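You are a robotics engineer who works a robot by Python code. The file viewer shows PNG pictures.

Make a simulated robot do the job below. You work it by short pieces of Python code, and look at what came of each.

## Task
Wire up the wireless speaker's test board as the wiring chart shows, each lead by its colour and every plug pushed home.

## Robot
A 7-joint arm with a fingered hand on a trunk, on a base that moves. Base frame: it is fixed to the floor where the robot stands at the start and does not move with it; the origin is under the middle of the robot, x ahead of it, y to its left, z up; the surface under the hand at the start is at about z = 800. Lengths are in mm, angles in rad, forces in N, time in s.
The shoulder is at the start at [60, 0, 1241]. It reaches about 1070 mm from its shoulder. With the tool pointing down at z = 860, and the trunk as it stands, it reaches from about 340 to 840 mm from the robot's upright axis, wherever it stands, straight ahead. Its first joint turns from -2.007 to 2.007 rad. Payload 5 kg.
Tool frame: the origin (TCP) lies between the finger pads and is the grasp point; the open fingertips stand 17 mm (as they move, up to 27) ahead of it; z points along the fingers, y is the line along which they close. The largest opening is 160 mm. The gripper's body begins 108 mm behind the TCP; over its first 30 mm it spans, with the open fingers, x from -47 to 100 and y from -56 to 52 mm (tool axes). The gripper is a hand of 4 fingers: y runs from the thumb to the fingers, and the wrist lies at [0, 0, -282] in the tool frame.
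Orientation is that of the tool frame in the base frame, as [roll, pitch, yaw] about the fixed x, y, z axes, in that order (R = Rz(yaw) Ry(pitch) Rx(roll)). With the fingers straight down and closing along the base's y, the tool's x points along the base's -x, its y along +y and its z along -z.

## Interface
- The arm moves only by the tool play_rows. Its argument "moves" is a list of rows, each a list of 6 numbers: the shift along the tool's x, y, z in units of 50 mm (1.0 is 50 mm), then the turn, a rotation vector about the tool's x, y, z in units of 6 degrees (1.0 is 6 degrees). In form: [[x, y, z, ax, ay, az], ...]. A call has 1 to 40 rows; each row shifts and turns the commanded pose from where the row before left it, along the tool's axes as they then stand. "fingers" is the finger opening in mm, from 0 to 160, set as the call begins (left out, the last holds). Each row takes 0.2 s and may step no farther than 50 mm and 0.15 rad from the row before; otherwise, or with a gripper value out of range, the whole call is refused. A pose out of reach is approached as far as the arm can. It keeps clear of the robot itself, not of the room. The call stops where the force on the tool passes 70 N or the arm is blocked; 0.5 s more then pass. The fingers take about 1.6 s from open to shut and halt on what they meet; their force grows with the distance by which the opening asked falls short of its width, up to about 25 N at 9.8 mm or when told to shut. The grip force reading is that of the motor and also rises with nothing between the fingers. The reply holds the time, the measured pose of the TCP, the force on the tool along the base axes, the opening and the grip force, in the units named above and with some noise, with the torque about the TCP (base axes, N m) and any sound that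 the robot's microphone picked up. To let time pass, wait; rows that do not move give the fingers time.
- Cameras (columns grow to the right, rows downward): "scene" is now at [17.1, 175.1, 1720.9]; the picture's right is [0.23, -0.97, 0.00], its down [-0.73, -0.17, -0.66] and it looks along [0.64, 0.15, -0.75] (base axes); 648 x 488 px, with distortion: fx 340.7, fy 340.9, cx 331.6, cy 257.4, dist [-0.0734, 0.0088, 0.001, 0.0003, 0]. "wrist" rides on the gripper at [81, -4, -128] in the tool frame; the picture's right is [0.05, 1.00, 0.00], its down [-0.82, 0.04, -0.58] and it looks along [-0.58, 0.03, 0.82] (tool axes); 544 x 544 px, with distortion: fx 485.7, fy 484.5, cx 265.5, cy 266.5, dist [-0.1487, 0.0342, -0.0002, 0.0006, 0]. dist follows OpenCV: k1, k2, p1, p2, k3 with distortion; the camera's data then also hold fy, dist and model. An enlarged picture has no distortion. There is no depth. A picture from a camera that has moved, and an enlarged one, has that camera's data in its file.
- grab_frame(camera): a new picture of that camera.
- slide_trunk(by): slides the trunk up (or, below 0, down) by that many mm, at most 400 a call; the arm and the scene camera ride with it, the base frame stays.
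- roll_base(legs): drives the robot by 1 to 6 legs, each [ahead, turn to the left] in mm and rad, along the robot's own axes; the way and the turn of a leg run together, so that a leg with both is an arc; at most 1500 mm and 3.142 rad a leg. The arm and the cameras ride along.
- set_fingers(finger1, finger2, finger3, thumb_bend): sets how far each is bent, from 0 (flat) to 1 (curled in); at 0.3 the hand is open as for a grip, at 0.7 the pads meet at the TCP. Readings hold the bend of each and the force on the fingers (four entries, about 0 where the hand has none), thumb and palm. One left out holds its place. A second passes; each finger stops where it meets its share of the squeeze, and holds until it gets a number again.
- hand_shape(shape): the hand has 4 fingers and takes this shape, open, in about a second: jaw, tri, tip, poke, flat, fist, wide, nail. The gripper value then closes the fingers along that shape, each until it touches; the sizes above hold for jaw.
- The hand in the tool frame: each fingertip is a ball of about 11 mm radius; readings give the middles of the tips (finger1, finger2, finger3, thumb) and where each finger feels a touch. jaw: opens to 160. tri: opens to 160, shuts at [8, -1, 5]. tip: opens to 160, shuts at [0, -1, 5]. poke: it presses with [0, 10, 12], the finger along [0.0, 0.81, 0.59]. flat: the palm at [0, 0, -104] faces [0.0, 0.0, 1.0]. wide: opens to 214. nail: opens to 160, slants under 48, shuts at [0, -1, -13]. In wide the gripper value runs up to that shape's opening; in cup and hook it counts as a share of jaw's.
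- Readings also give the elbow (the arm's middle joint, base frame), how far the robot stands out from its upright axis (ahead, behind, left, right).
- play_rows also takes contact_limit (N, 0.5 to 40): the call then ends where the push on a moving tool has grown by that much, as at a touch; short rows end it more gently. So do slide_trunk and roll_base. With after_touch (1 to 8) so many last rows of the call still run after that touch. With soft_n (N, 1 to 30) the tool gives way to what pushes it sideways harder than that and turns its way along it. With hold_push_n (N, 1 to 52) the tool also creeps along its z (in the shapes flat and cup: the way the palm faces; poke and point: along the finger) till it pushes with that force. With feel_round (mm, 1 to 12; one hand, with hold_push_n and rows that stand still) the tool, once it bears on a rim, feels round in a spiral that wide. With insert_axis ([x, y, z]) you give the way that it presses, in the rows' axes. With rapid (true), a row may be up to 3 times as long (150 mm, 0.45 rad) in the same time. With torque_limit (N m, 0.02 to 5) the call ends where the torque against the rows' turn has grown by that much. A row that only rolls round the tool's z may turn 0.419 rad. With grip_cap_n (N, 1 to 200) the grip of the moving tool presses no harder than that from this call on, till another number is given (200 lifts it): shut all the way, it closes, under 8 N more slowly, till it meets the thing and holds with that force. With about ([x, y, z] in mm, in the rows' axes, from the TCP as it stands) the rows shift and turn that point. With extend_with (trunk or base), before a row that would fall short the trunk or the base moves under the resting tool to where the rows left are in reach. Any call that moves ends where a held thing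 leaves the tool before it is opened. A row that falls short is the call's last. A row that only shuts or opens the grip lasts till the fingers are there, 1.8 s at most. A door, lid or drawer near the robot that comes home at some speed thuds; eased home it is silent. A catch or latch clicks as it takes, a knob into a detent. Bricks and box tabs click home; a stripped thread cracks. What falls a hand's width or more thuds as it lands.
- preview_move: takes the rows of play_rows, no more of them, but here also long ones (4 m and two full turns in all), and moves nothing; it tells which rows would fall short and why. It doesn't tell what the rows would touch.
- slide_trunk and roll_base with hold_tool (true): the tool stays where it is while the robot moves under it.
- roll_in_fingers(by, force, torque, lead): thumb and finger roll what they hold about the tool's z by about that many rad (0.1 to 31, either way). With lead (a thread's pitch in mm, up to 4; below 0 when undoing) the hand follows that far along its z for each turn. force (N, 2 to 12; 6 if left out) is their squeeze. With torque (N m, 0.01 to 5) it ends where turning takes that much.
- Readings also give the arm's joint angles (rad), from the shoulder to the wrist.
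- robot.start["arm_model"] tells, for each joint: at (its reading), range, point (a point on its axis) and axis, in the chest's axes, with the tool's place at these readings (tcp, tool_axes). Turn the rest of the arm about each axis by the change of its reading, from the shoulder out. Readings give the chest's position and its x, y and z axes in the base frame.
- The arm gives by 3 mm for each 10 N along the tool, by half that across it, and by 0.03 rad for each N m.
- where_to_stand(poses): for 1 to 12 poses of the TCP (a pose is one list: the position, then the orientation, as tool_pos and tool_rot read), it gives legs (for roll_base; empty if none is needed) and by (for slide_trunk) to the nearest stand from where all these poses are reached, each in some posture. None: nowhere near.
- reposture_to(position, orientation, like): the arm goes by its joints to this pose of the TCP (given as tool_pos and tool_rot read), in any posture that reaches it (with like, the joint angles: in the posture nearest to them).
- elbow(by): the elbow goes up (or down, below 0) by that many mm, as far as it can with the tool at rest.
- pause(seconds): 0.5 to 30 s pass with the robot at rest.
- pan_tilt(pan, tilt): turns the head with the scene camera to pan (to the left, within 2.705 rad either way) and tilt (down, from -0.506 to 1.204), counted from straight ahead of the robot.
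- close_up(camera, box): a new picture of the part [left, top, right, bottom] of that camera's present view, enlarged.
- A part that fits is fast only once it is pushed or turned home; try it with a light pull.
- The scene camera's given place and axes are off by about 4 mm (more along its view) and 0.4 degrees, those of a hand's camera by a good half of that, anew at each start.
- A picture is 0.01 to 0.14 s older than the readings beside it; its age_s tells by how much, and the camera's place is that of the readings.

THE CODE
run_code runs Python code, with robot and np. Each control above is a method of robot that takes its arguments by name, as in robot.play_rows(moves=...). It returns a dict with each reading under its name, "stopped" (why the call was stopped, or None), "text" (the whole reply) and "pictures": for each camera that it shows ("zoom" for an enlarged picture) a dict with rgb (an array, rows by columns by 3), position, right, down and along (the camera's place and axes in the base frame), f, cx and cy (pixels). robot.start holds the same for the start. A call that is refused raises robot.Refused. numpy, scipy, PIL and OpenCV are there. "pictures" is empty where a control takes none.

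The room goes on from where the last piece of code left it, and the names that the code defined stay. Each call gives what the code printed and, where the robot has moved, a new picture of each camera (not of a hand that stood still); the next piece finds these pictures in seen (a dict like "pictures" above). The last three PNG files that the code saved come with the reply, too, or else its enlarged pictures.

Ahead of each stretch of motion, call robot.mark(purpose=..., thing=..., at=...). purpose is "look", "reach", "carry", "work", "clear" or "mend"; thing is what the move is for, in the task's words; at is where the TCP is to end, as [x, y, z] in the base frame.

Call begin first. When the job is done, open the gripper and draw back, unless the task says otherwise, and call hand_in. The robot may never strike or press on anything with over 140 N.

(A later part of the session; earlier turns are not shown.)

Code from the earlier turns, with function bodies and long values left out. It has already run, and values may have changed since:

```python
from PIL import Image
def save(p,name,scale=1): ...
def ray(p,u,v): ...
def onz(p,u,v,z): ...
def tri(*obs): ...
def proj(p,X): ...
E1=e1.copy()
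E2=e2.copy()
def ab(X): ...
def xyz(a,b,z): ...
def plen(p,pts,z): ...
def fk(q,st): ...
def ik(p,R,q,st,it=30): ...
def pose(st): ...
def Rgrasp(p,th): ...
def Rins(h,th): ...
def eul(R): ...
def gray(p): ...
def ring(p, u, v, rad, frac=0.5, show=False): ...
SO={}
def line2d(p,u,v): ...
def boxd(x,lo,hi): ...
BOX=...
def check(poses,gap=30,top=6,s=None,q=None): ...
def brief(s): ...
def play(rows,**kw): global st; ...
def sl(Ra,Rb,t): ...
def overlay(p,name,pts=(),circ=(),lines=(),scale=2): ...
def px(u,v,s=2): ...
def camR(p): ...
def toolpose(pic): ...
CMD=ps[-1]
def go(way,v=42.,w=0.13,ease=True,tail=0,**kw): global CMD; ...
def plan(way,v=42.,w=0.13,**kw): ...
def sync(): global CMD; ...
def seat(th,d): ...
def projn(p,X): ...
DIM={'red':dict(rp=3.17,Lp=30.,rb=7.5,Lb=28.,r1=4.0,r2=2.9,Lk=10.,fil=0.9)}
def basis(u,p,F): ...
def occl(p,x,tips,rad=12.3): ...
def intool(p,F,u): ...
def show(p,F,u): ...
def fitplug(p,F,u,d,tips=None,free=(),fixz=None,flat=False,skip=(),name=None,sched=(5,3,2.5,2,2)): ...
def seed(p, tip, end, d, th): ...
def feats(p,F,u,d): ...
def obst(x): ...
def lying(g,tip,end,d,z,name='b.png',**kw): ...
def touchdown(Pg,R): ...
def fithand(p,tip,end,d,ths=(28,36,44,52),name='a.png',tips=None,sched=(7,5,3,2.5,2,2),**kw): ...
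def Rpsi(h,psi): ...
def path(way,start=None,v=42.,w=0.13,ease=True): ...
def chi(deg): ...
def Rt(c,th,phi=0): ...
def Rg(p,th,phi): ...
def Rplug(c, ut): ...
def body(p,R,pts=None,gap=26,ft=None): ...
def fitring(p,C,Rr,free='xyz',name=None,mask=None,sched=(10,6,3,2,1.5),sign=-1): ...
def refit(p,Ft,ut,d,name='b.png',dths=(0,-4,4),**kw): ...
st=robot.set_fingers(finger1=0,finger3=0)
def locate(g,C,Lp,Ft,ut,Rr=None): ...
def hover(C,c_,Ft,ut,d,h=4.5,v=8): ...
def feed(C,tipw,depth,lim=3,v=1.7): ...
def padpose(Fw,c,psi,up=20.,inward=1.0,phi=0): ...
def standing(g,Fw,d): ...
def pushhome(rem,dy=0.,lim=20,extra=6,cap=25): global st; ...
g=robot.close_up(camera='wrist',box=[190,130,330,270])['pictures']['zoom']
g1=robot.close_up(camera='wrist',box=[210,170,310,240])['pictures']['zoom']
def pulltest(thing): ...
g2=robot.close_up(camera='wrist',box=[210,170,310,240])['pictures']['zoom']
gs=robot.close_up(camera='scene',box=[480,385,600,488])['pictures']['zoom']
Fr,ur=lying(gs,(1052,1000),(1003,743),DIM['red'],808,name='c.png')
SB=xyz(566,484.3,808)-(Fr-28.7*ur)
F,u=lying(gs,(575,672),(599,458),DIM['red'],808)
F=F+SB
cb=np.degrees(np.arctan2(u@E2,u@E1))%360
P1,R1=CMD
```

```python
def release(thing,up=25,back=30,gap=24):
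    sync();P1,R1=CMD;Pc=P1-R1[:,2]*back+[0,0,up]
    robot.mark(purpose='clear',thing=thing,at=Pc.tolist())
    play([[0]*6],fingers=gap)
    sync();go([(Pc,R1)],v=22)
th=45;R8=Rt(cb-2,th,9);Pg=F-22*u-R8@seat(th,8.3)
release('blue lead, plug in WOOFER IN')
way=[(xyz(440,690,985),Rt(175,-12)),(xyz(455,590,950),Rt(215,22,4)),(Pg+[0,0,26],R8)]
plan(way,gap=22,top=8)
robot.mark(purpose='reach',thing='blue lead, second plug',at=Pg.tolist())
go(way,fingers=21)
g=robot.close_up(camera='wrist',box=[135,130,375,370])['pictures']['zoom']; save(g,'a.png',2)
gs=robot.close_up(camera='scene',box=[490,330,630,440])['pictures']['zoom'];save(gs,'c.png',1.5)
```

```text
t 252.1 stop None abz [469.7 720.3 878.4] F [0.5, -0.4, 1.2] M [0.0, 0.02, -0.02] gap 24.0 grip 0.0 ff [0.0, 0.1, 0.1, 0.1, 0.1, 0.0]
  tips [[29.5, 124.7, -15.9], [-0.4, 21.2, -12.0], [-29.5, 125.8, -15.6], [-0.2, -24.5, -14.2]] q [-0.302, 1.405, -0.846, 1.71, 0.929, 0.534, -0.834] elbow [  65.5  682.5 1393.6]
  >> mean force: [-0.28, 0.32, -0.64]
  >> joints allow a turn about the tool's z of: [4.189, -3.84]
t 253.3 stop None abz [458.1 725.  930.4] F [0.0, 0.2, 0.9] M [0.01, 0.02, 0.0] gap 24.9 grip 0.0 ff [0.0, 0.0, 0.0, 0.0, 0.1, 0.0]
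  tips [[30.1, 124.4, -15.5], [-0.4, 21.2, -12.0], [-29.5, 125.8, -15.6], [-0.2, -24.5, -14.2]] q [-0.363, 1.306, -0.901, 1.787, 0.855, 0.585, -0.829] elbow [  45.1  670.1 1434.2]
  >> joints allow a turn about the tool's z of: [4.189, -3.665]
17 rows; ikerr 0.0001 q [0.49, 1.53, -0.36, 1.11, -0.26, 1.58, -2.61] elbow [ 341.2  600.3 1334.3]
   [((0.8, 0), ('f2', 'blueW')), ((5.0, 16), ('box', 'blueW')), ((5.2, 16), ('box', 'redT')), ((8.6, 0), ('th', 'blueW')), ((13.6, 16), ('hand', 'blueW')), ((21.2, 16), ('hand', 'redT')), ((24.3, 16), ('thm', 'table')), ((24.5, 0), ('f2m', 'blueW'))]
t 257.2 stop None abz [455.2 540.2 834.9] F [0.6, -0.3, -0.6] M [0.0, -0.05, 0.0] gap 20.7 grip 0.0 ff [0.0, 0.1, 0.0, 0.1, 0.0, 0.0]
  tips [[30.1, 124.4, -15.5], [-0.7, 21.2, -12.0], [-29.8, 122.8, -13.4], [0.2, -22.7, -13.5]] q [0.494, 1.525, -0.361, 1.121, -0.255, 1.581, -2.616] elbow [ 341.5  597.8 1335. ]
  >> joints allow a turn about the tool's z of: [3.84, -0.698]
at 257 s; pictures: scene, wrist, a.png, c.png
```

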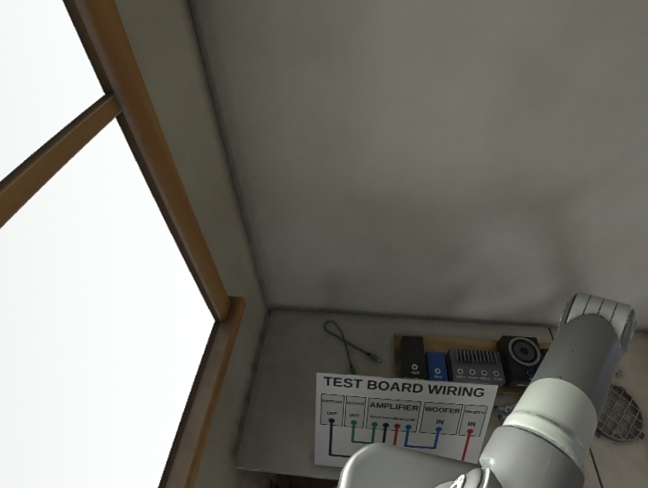

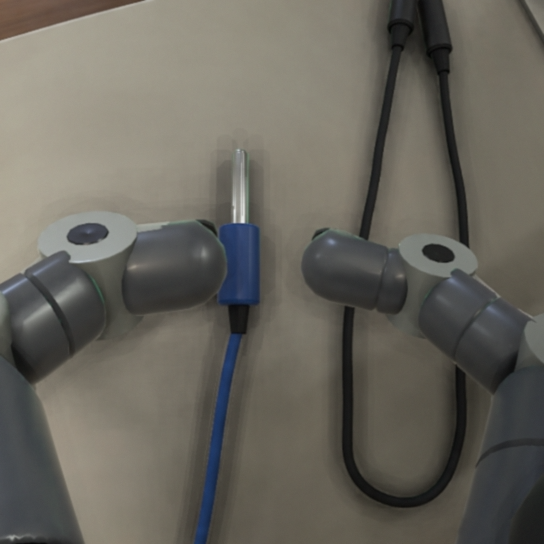

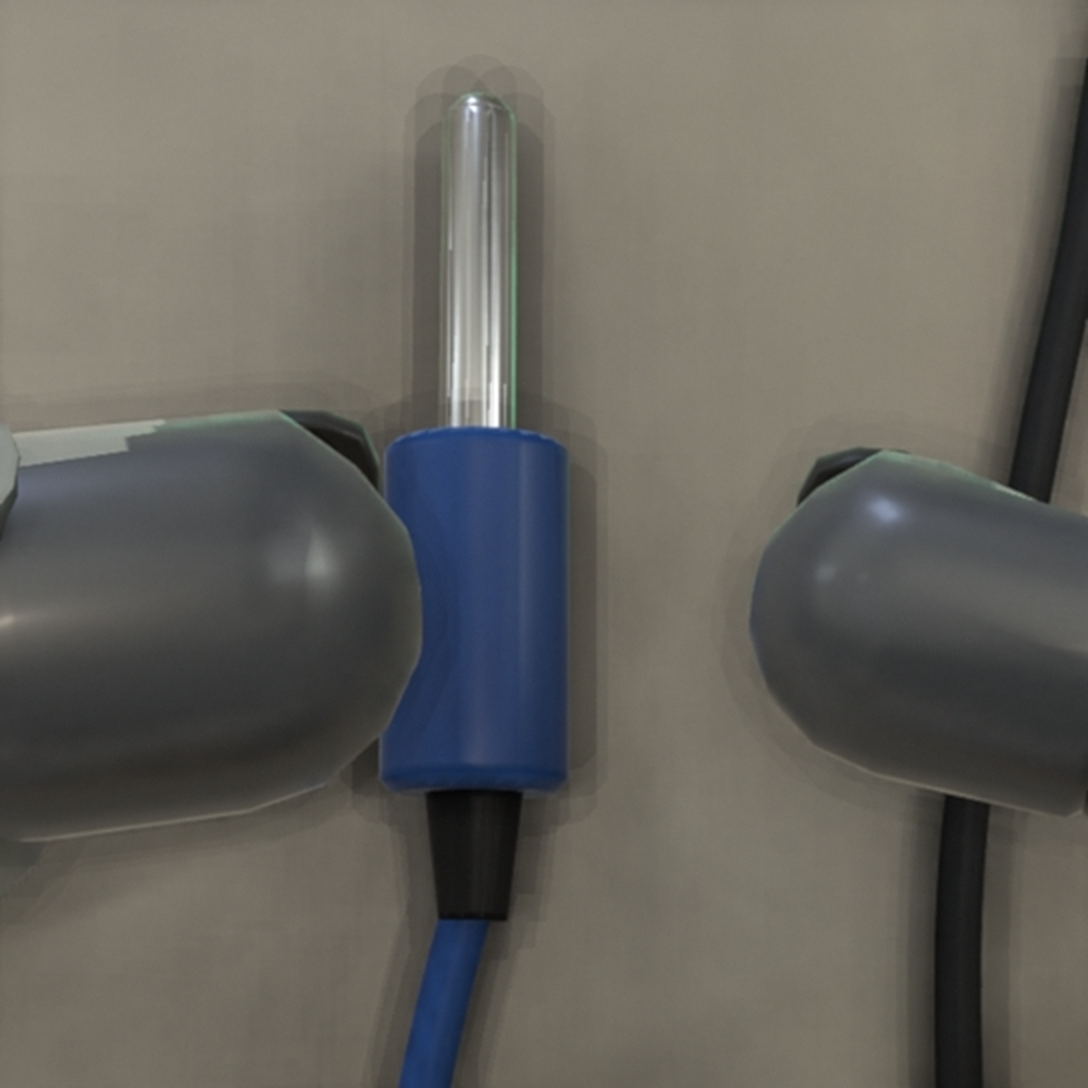

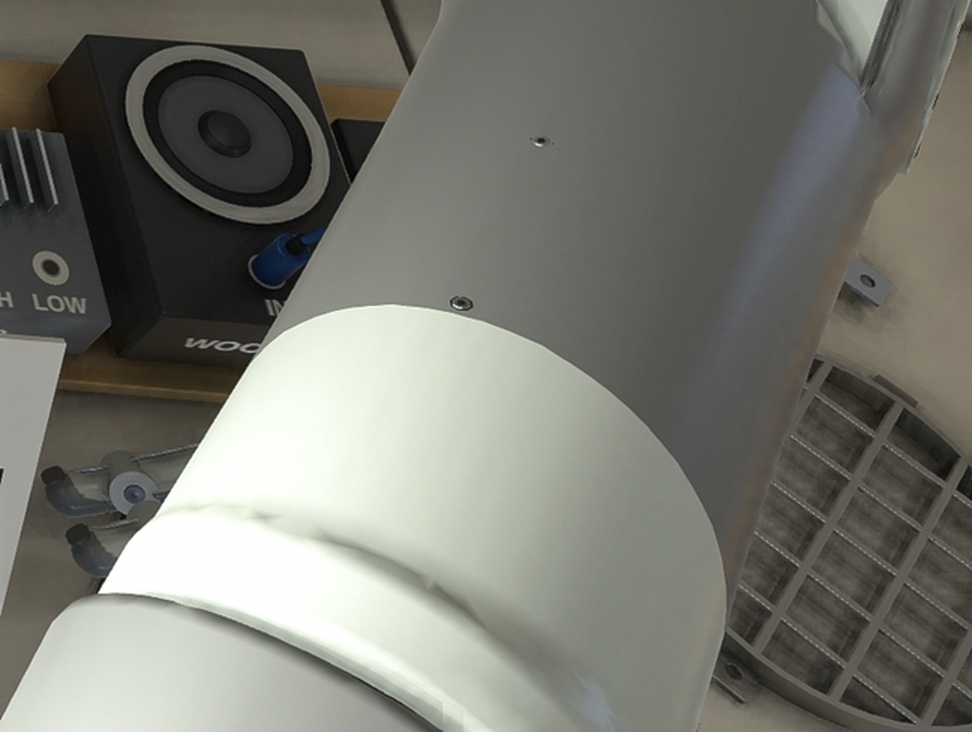

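```python
F,u=lying(g,(479,92),(473,917),DIM['red'],808)
cb=np.degrees(np.arctan2(u@E2,u@E1))%360;print(cb)
R8=Rt(cb-2,45,9.5);Pg=F-22*u-R8@seat(45,8.3)
def touchdown2(Pg,R):
    sync();go([(Pg+[0,0,4],R)],v=5,ease=False,contact_limit=5)
    if st['stopped']:return
    go([(Pg+[0,0,-7],R)],v=1.7,ease=False,contact_limit=3);print(ab(sync()[0]),ab(Pg))
touchdown2(Pg,R8)
g=robot.close_up(camera='wrist',box=[135,110,375,350])['pictures']['zoom']; save(g,'a.png',1)
```

```text
len 69.4/69.5 (0.341, 119) [455.1 528.7 808. ] yaw -168.9
247.28337576049785
t 258.5 stop None abz [459.6 541.9 811.7] F [0.4, 0.6, 0.5] M [-0.02, 0.01, -0.01] gap 20.7 grip 0.1 ff [0.0, 0.1, 0.1, 0.0, 0.0, 0.0]
  tips [[30.1, 124.4, -15.5], [-0.7, 21.2, -12.0], [-29.8, 122.8, -13.4], [0.2, -22.7, -13.5]] q [0.515, 1.587, -0.353, 1.04, -0.258, 1.592, -2.613] elbow [ 344.4  592.2 1314. ]
  >> joints allow a turn about the tool's z of: [3.665, -0.524]
t 259.8 stop stopped in row 4: the force on the tool changed by as much as was asked; the commanded pose now lies on the row's line, as far along as the tool got abz [458.7 541.4 808. ] F [0.6, -0.2, 0.3] M [-0.03, 0.01, 0.01] gap 20.7 grip 0.1 ff [0.0, 0.1, 0.0, 0.0, 0.9, 0.1]
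  tips [[30.1, 124.4, -15.5], [-0.7, 21.2, -12.0], [-29.8, 122.8, -13.4], [0.2, -22.7, -13.5]] q [0.517, 1.593, -0.351, 1.031, -0.258, 1.59, -2.609] elbow [ 345.7  592.  1304.3]
  >> touch: [-, -, -, [-7.3, -23.5, -2.4]]
  >> joints allow a turn about the tool's z of: [3.84, -0.524]
  >> stopped in row 4: the force on the tool changed by as much as was asked; the commanded pose now lies on the row's line, as far along as the tool got
[458.7 540.6 807.8] [458.2 540.8 806.8]
at 260 s; pictures: scene, wrist, b.png, a.png
```

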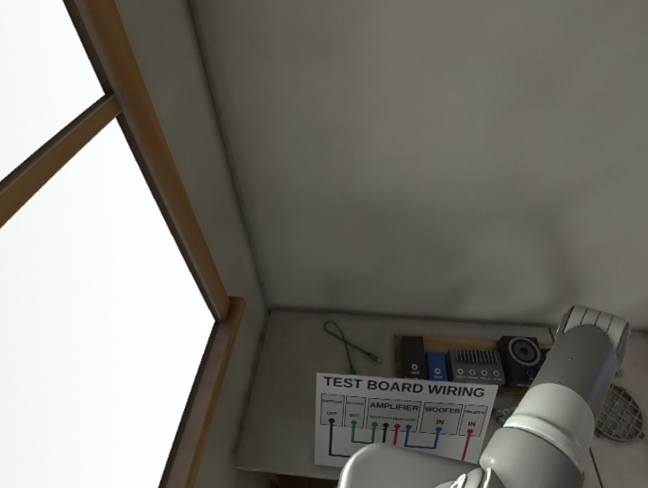

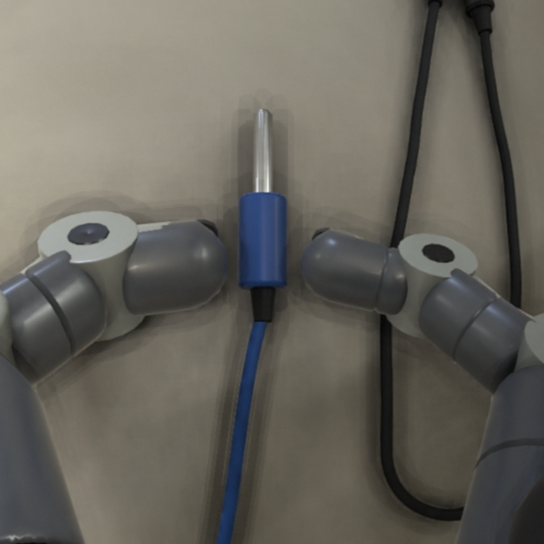

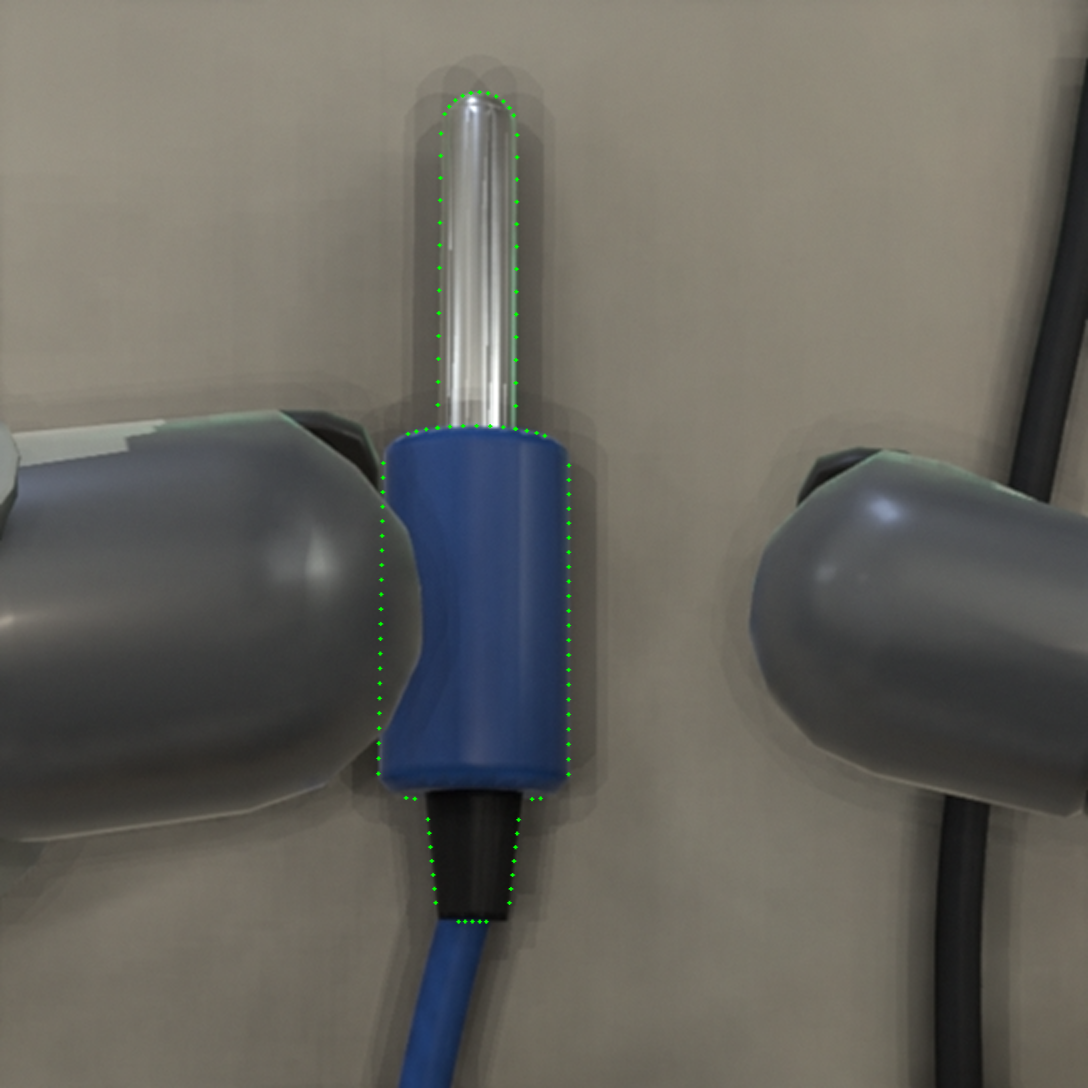

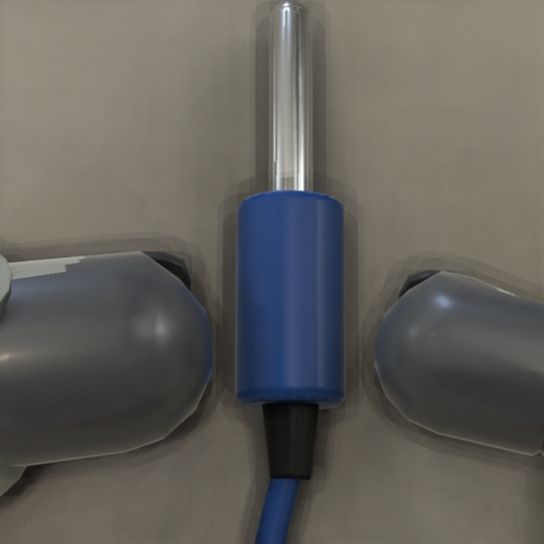

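```python
play([[0]*6]*1,fingers=0,grip_cap_n=6)
sync();P8=CMD[0].copy();FT=(100,2)
robot.mark(purpose='carry',thing='blue lead, second plug, to AMP LOW',at=list(SO['LOW']+[0,0,35]))
way=[(P8+[0,0,14],R8),(xyz(450,548,862),Rt(238,33,6)),(xyz(425,595,925),Rt(213,4,0))]
plan(way,v=16,w=0.1,gap=10)
if min(st['finger forces'][1],st['finger forces'][4])>1.5:
    go(way,v=16,w=0.1,fingers=0,grip_cap_n=16)
g=robot.close_up(camera='wrist',box=[135,95,375,335])['pictures']['zoom']; save(g,'a.png',2)
```

```text
t 261.3 stop None abz [458.5 541.5 808.2] F [0.4, 0.8, 2.7] M [0.16, -0.02, 0.02] gap 6.6 grip 6.1 ff [0.0, 3.5, 1.1, 0.1, 3.4, 0.1]
  tips [[30.1, 111.9, -5.1], [-0.1, 12.6, -11.7], [-30.0, 113.9, -6.3], [0.4, -16.7, -14.0]] q [0.518, 1.593, -0.349, 1.031, -0.258, 1.592, -2.615] elbow [ 344.6  592.2 1310. ]
  >> mean force: [0.14, 0.42, 0.71]
  >> touch: [-, [-3.7, 6.3, -3.9], [-37.6, 112.4, 1.1], [-2.5, -8.0, -4.3]]
  >> joints allow a turn about the tool's z of: [3.84, -0.524]
12 rows; ikerr 0.0 q [0.42, 0.9, -0.3, 2.01, 0.56, 0.47, -2.11] elbow [ 284.4  565.3 1566.3]
   [((-2.8, 0), ('f3', 'table')), ((4.7, 0), ('box', 'blueW')), ((4.7, 0), ('box', 'redT')), ((6.5, 0), ('thm', 'table')), ((7.1, 0), ('fore', 'blueW')), ((7.5, 0), ('hand', 'blueW'))]
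t 264.2 stop None abz [424.6 593.9 925.7] F [-0.1, -0.7, -0.4] M [-0.02, -0.01, -0.05] gap 4.9 grip 7.0 ff [0.0, 12.1, 0.0, 0.0, 12.1, 0.1]
  tips [[29.8, 95.1, 4.5], [0.2, 13.6, -11.3], [-30.1, 107.5, -1.9], [0.4, -16.7, -14.0]] q [0.415, 0.897, -0.309, 2.012, 0.545, 0.475, -2.089] elbow [ 282.1  565.4 1564. ]
  >> touch: [-, [-1.7, 4.9, -2.2], -, [-1.1, -8.7, -1.7]]
  >> joints allow a turn about the tool's z of: [5.934, -2.269]
at 264 s; pictures: scene, wrist, a.png
```

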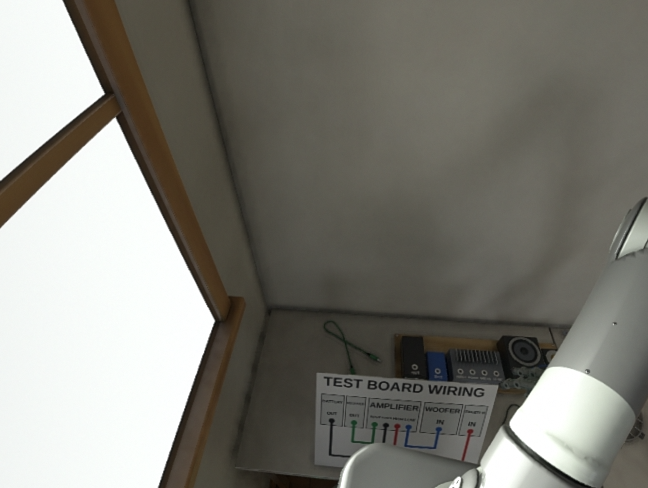

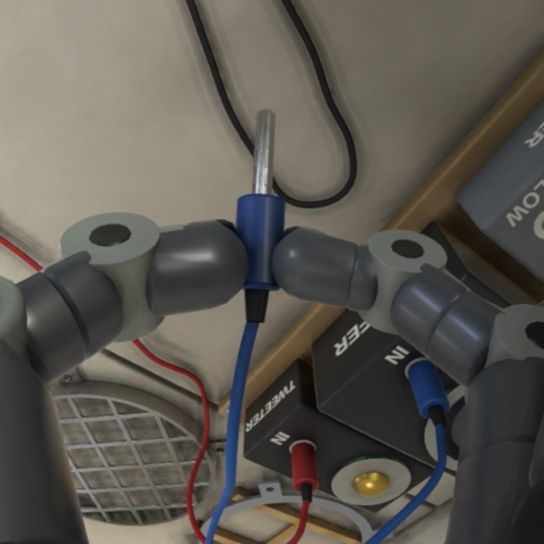

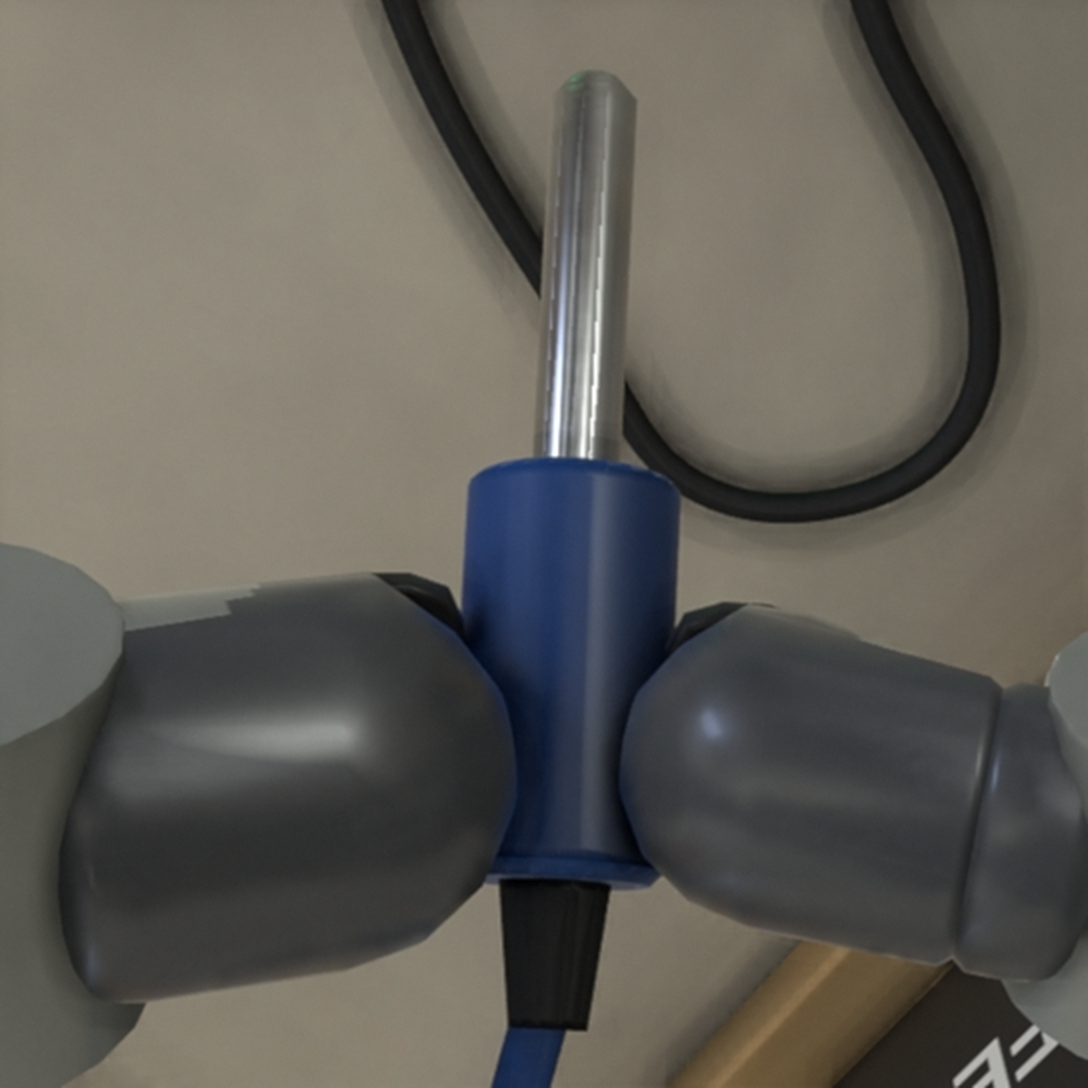

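```python
Ft,ut=fithand(g,(597,70),(545,1028),DIM['red'],ths=(39,43),name='b.png',sched=(5,3,2.5,2,2))
SO['LOW']=xyz(364.6,722,852)
sync()
for c_ in (165,175):
    RT=Rplug(c_,ut);Ph=SO['LOW']-RT@Ft
    way=[(xyz(398,672,960),Rt(c_+15,-20)),(Ph+[0,0,30.6+17],RT)]
    FT=(95,4);q=plan(way,v=18,w=0.1,gap=10,top=8)
    check([(Ph+[0,0,12],RT)],q=q,gap=10)
    FT=None;check([(Ph+[0,0,12],RT)],q=q,gap=22)
    Pp,Rp=padpose(SO['LOW'],c_,28,up=21);check([(Pp,Rp)],q=q,gap=12);FT=(108,-3);check([(Pp+[0,0,12],Rp),(Pp,Rp)],q=q,gap=12)
```

```text
39 (0.352, 89)  tool F [10.23, -2.1, 9.4] theta 41.8 yaw 0.6 | world [416.  586.3 917.7] u [-66.6 -42.8 -61.1]
43 (0.347, 89)  tool F [10.23, -2.1, 9.39] theta 41.8 yaw 0.6 | world [416.  586.3 917.7] u [-66.6 -42.8 -61.1]
14 rows; ikerr 0.0001 q [-0.91, 1.74, -1.09, 1.79, 0.74, 0.78, -0.46] elbow [-139.5  591.3 1272.1]
   [((15.3, 4), ('cam', 'chart')), ((19.2, 13), ('f1', 'fins')), ((22.1, 4), ('f3', 'blueW')), ((24.8, 13), ('f1', 'woofer')), ((26.9, 13), ('f1', 'amp')), ((34.4, 7), ('palm', 'chart')), ((38.5, 0), ('f3', 'woofer')), ((45.9, 13), ('f2', 'fins'))]
1 rows; ikerr 0.0 q [-0.9, 1.8, -1.06, 1.73, 0.76, 0.78, -0.42] elbow [-132.   589.1 1246.9]
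   [((9.6, 0), ('f3', 'woofer')), ((10.1, 0), ('f1', 'amp')), ((10.1, 0), ('f1', 'fins')), ((12.7, 0), ('f2', 'fins')), ((16.2, 0), ('f2m', 'fins')), ((18.7, 0), ('f2', 'amp'))]
1 rows; ikerr 0.0 q [-0.9, 1.8, -1.06, 1.73, 0.76, 0.78, -0.42] elbow [-132.   589.1 1246.9]
   [((10.0, 0), ('f2', 'fins')), ((16.1, 0), ('f2m', 'fins')), ((18.7, 0), ('f2', 'amp')), ((20.4, 0), ('th', 'amp')), ((21.4, 0), ('f3', 'woofer')), ((23.5, 0), ('thm', 'amp'))]
1 rows; ikerr 0.0 q [-0.58, 1.46, -0.86, 1.82, 1.03, 0.53, -0.85] elbow [ -37.3  659.6 1370.1]
   [((0.7, 0), ('f3', 'woofer')), ((4.9, 0), ('f2', 'amp')), ((5.3, 0), ('f2m', 'fins')), ((5.8, 0), ('f2', 'fins')), ((6.6, 0), ('th', 'amp')), ((7.5, 0), ('f3n', 'woofer'))]
2 rows; ikerr 0.0 q [-0.58, 1.46, -0.86, 1.82, 1.03, 0.53, -0.85] elbow [ -37.4  659.6 1369.9]
   [((-9.0, 1), ('f3', 'woofer')), ((4.9, 1), ('f2', 'amp')), ((5.3, 1), ('f2m', 'fins')), ((5.8, 1), ('f2', 'fins')), ((6.6, 1), ('th', 'amp')), ((11.0, 1), ('thm', 'amp'))]
13 rows; ikerr 0.0001 q [-0.98, 1.75, -1.07, 1.9, 0.99, 0.6, -0.69] elbow [-158.9  573.4 1268.7]
   [((6.2, 4), ('cam', 'chart')), ((19.1, 12), ('f1', 'fins')), ((26.9, 12), ('f1', 'amp')), ((28.0, 7), ('palm', 'chart')), ((34.6, 3), ('f3', 'blueW')), ((37.8, 7), ('hand', 'chart')), ((39.3, 0), ('f3', 'woofer')), ((41.4, 12), ('f1', 'woofer'))]
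1 rows; ikerr 0.0 q [-0.98, 1.81, -1.04, 1.84, 1.01, 0.6, -0.63] elbow [-152.1  570.  1242. ]
   [((10.1, 0), ('f1', 'amp')), ((10.1, 0), ('f1', 'fins')), ((12.5, 0), ('f3', 'woofer')), ((13.3, 0), ('f2', 'fins')), ((16.2, 0), ('f2m', 'fins')), ((18.7, 0), ('f2', 'amp'))]
1 rows; ikerr 0.0 q [-0.98, 1.81, -1.04, 1.84, 1.01, 0.6, -0.63] elbow [-152.1  570.  1242. ]
   [((10.3, 0), ('f2', 'fins')), ((16.1, 0), ('f2m', 'fins')), ((18.7, 0), ('f2', 'amp')), ((20.4, 0), ('th', 'amp')), ((23.8, 0), ('f1', 'fins')), ((24.9, 0), ('thm', 'amp'))]
1 rows; ikerr 0.0 q [-0.57, 1.42, -0.81, 1.89, 1.27, 0.4, -1.2] elbow [ -34.3  659.9 1384.3]
   [((1.5, 0), ('f3', 'woofer')), ((4.9, 0), ('f2', 'amp')), ((5.0, 0), ('f2', 'fins')), ((5.3, 0), ('f2m', 'fins')), ((6.6, 0), ('th', 'amp')), ((11.7, 0), ('thm', 'amp'))]
2 rows; ikerr 0.0 q [-0.57, 1.42, -0.82, 1.89, 1.27, 0.4, -1.2] elbow [ -34.4  659.8 1384.2]
   [((-8.9, 1), ('f3', 'woofer')), ((4.9, 1), ('f2', 'amp')), ((5.0, 1), ('f2', 'fins')), ((5.3, 1), ('f2m', 'fins')), ((6.6, 1), ('th', 'amp')), ((11.7, 1), ('thm', 'amp'))]
at 264 s; pictures: b.png
```

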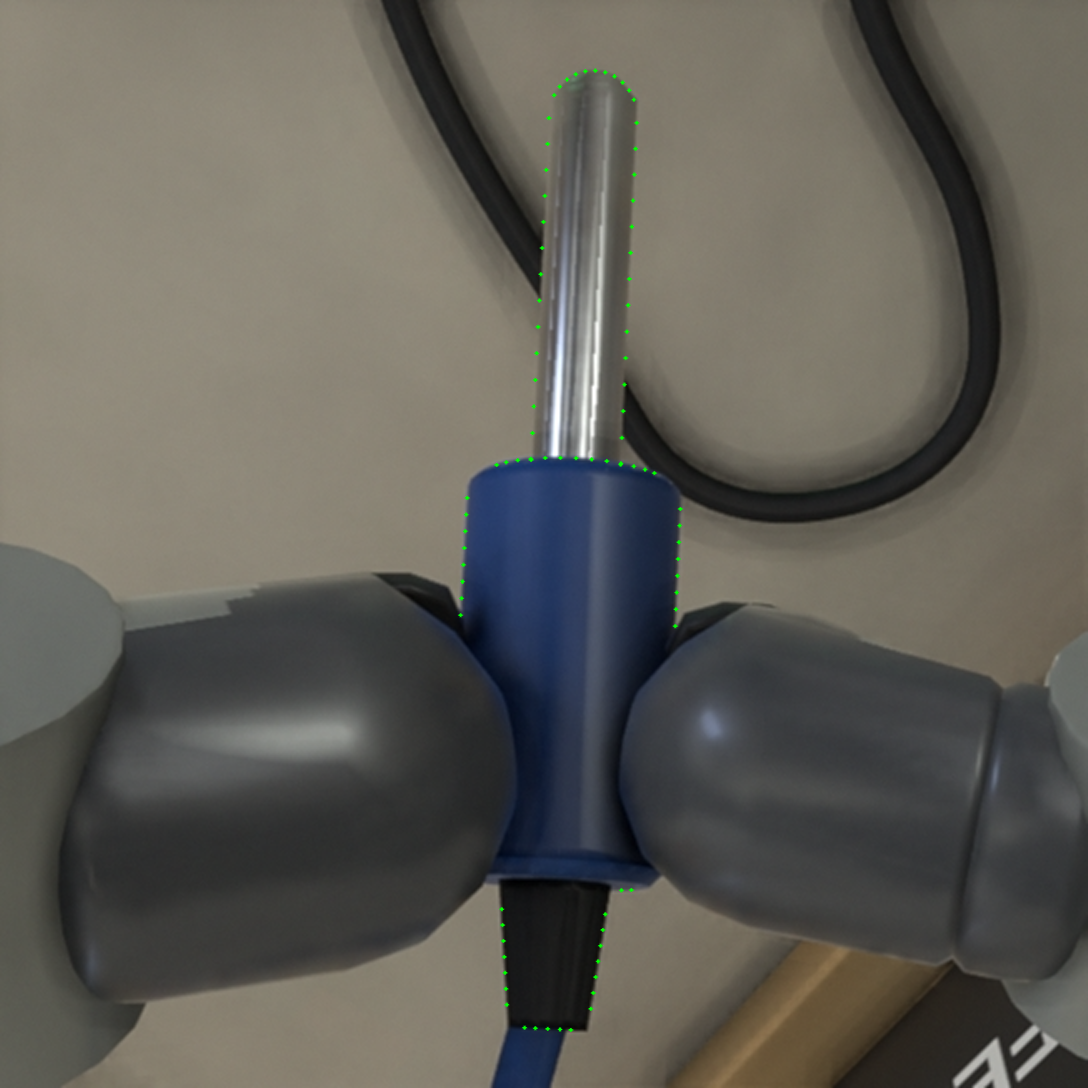

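```python
RT=Rplug(166,ut);Ph=SO['LOW']-RT@Ft
way=[(xyz(418,672,968),Rt(186,-10)),(xyz(388,712,950),Rt(170,-35)),(Ph+[0,0,30.6+15],RT)]
FT=(95,4);q=plan(way,v=18,w=0.1,gap=10,top=5)
go(way,v=18,w=0.1)
def look(Cs,Ft,ut,d,dths=(0,-2,2,-4)):
    g2=robot.close_up(camera='wrist',box=[135,95,375,335])['pictures']['zoom']
    Ft,ut=refit(g2,Ft,ut,d,dths=dths,name='c.png')
    g=robot.close_up(camera='wrist',box=[130,25,410,305])['pictures']['zoom'];save(g,'b.png',2)
    C,tipw=locate(g,Cs,d['Lp'],Ft,ut);return g,Ft,ut,C,tipw
g,Ft,ut,C,tipw=look(SO['LOW'],Ft,ut,DIM['red'])
```

```text
15 rows; ikerr 0.0001 q [-0.9, 1.71, -1.06, 1.8, 0.72, 0.73, -0.44] elbow [-138.2  594.7 1281.1]
   [((17.9, 14), ('f1', 'fins')), ((19.0, 3), ('f3', 'blueW')), ((25.4, 14), ('f1', 'amp')), ((25.9, 14), ('f1', 'woofer')), ((38.4, 0), ('f3', 'woofer'))]
t 267.7 stop None abz [367.3 724.1 911.4] F [-0.5, -0.1, 0.3] M [-0.01, 0.01, 0.0] gap 4.0 grip 7.3 ff [0.1, 10.2, 0.0, 0.0, 10.2, 0.0]
  tips [[30.4, 95.1, 5.5], [0.1, 11.8, -10.7], [-30.1, 107.5, -1.9], [0.4, -16.7, -14.0]] q [-0.899, 1.707, -1.056, 1.796, 0.71, 0.717, -0.424] elbow [-134.9  596.7 1280.7]
  >> touch: [-, [-2.9, 4.8, -2.5], -, [-2.9, -8.8, -1.7]]
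  >> joints allow a turn about the tool's z of: [0.349, -3.84]
0 (0.346, 89)  tool F [10.9, -2.1, 9.27] theta 39.2 yaw 0.9 | world [365.4 721.8 895.4] u [ -4.1   1.6 -99.9]
-2 (0.344, 89)  tool F [10.9, -2.1, 9.27] theta 39.2 yaw 0.9 | world [365.4 721.8 895.4] u [ -4.1   1.6 -99.9]
2 (0.387, 85)  tool F [9.88, -2.1, 10.15] theta 44.5 yaw 1.0 | world [366.7 721.5 895.6] u [  4.9  -0.5 -99.9]
-4 (0.348, 89)  tool F [10.89, -2.09, 9.29] theta 39.2 yaw 0.9 | world [365.4 721.8 895.4] u [ -4.1   1.6 -99.9]
ring [366.1 720.4 851.2] (0.12, 120) tip [364.2 722.3 864.8] diff [  1.9  -1.8 -13.7] axis [ -4.1   1.6 -99.9]
at 268 s; pictures: scene, wrist, c.png, b.png
```

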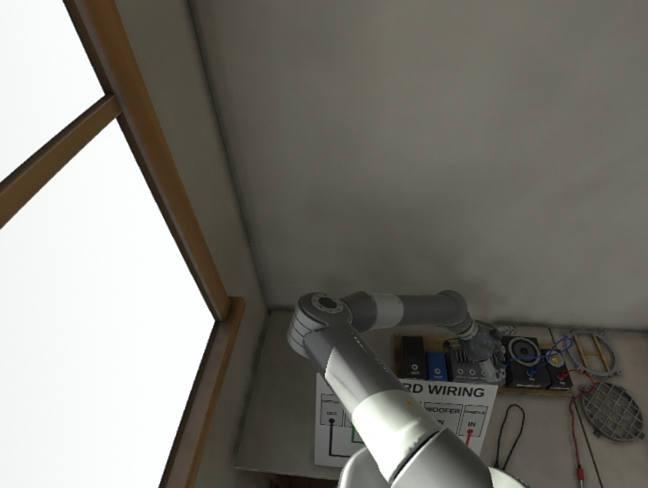

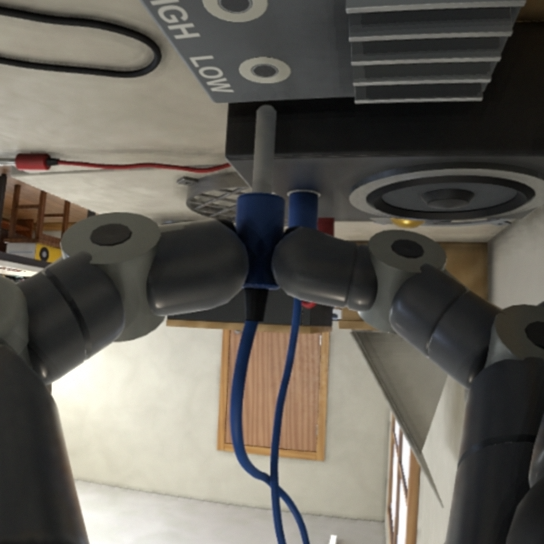

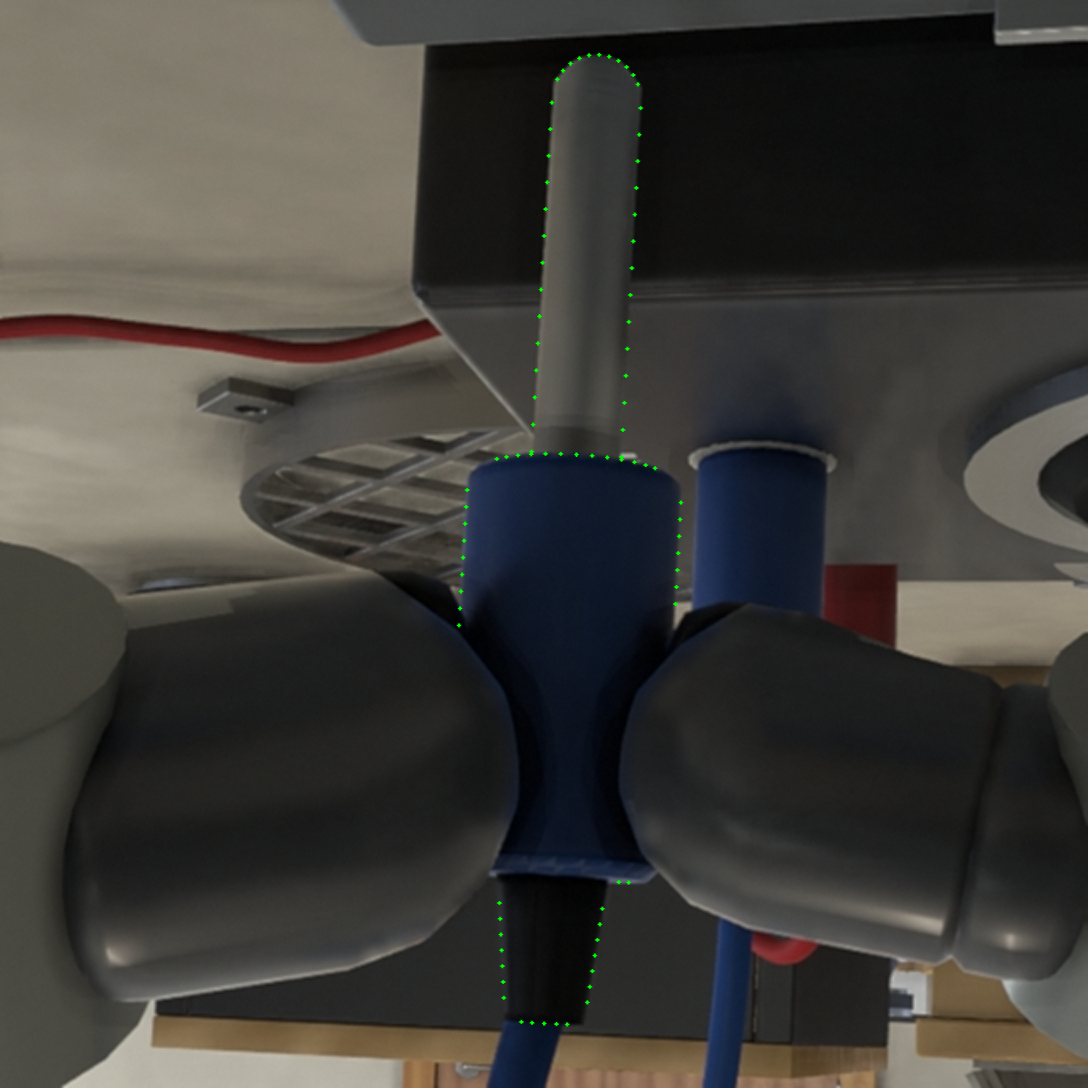

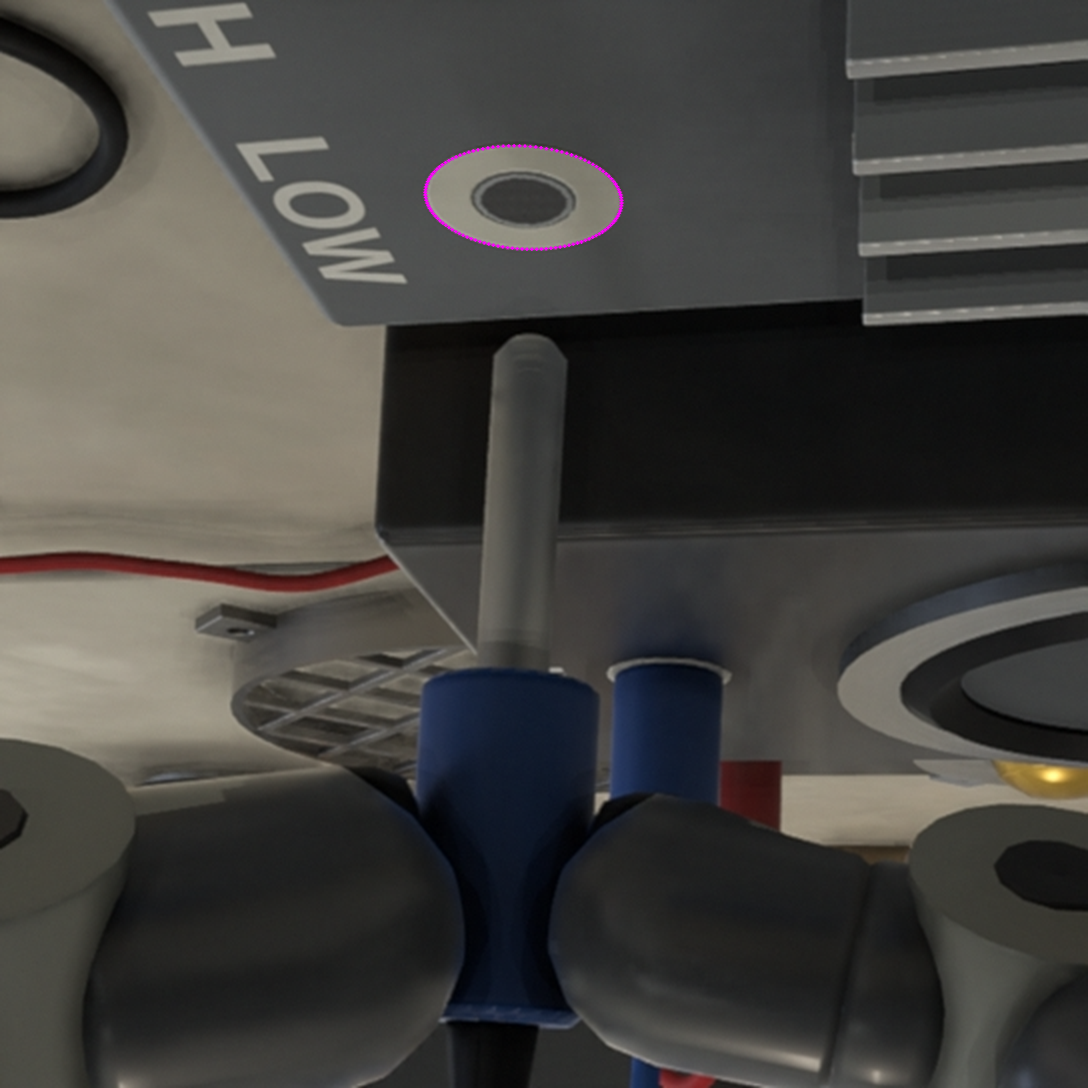

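```python
SO['LOW']=C.copy()
RT=Rplug(166,ut);check([(C-RT@Ft+[0,0,12],RT)],gap=10,top=10)
g,Ft,ut,C,tipw=hover(C,166,Ft,ut,DIM['red'])
```

```text
1 rows; ikerr 0.0001 q [-0.91, 1.82, -1.05, 1.71, 0.7, 0.76, -0.34] elbow [-134.9  586.3 1242.9]
   [((8.4, 0), ('f1', 'amp')), ((8.4, 0), ('f1', 'fins')), ((9.6, 0), ('f3', 'woofer')), ((12.8, 0), ('f2', 'fins')), ((14.7, 0), ('f2m', 'fins')), ((17.8, 0), ('f2', 'amp')), ((19.1, 0), ('f1', 'board')), ((19.6, 0), ('th', 'amp')), ((21.5, 0), ('thm', 'amp')), ((22.2, 0), ('f1', 'woofer'))]
t 268.7 stop None abz [364.5 722.8 901.9] F [-0.8, 0.6, 0.3] M [0.0, 0.0, 0.02] gap 4.7 grip 7.5 ff [0.1, 6.5, 0.0, 0.0, 6.6, 0.0]
  tips [[29.5, 95.6, 5.0], [0.6, 13.0, -11.1], [-30.1, 107.5, -1.9], [0.4, -16.7, -14.0]] q [-0.922, 1.772, -1.073, 1.759, 0.689, 0.771, -0.384] elbow [-140.8  587.1 1257.7]
  >> touch: [-, [-3.2, 5.0, -2.2], -, [-2.7, -8.8, -1.7]]
  >> joints allow a turn about the tool's z of: [0.175, -3.84]
0 (0.286, 90)  tool F [10.89, -2.19, 9.25] theta 39.2 yaw 0.4 | world [365.7 720.3 886.8] u [  -0.9   -0.7 -100. ]
-2 (0.291, 90)  tool F [10.89, -2.19, 9.26] theta 39.2 yaw 0.4 | world [365.7 720.3 886.8] u [  -0.9   -0.7 -100. ]
2 (0.288, 90)  tool F [10.89, -2.19, 9.25] theta 39.2 yaw 0.4 | world [365.7 720.3 886.8] u [  -0.9   -0.7 -100. ]
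ring [366.2 720.3 852.4] (0.13, 115) tip [365.4 720.1 856.2] diff [ 0.8  0.3 -3.8] axis [  -0.9   -0.7 -100. ]
at 269 s; pictures: scene, wrist, b.png
```

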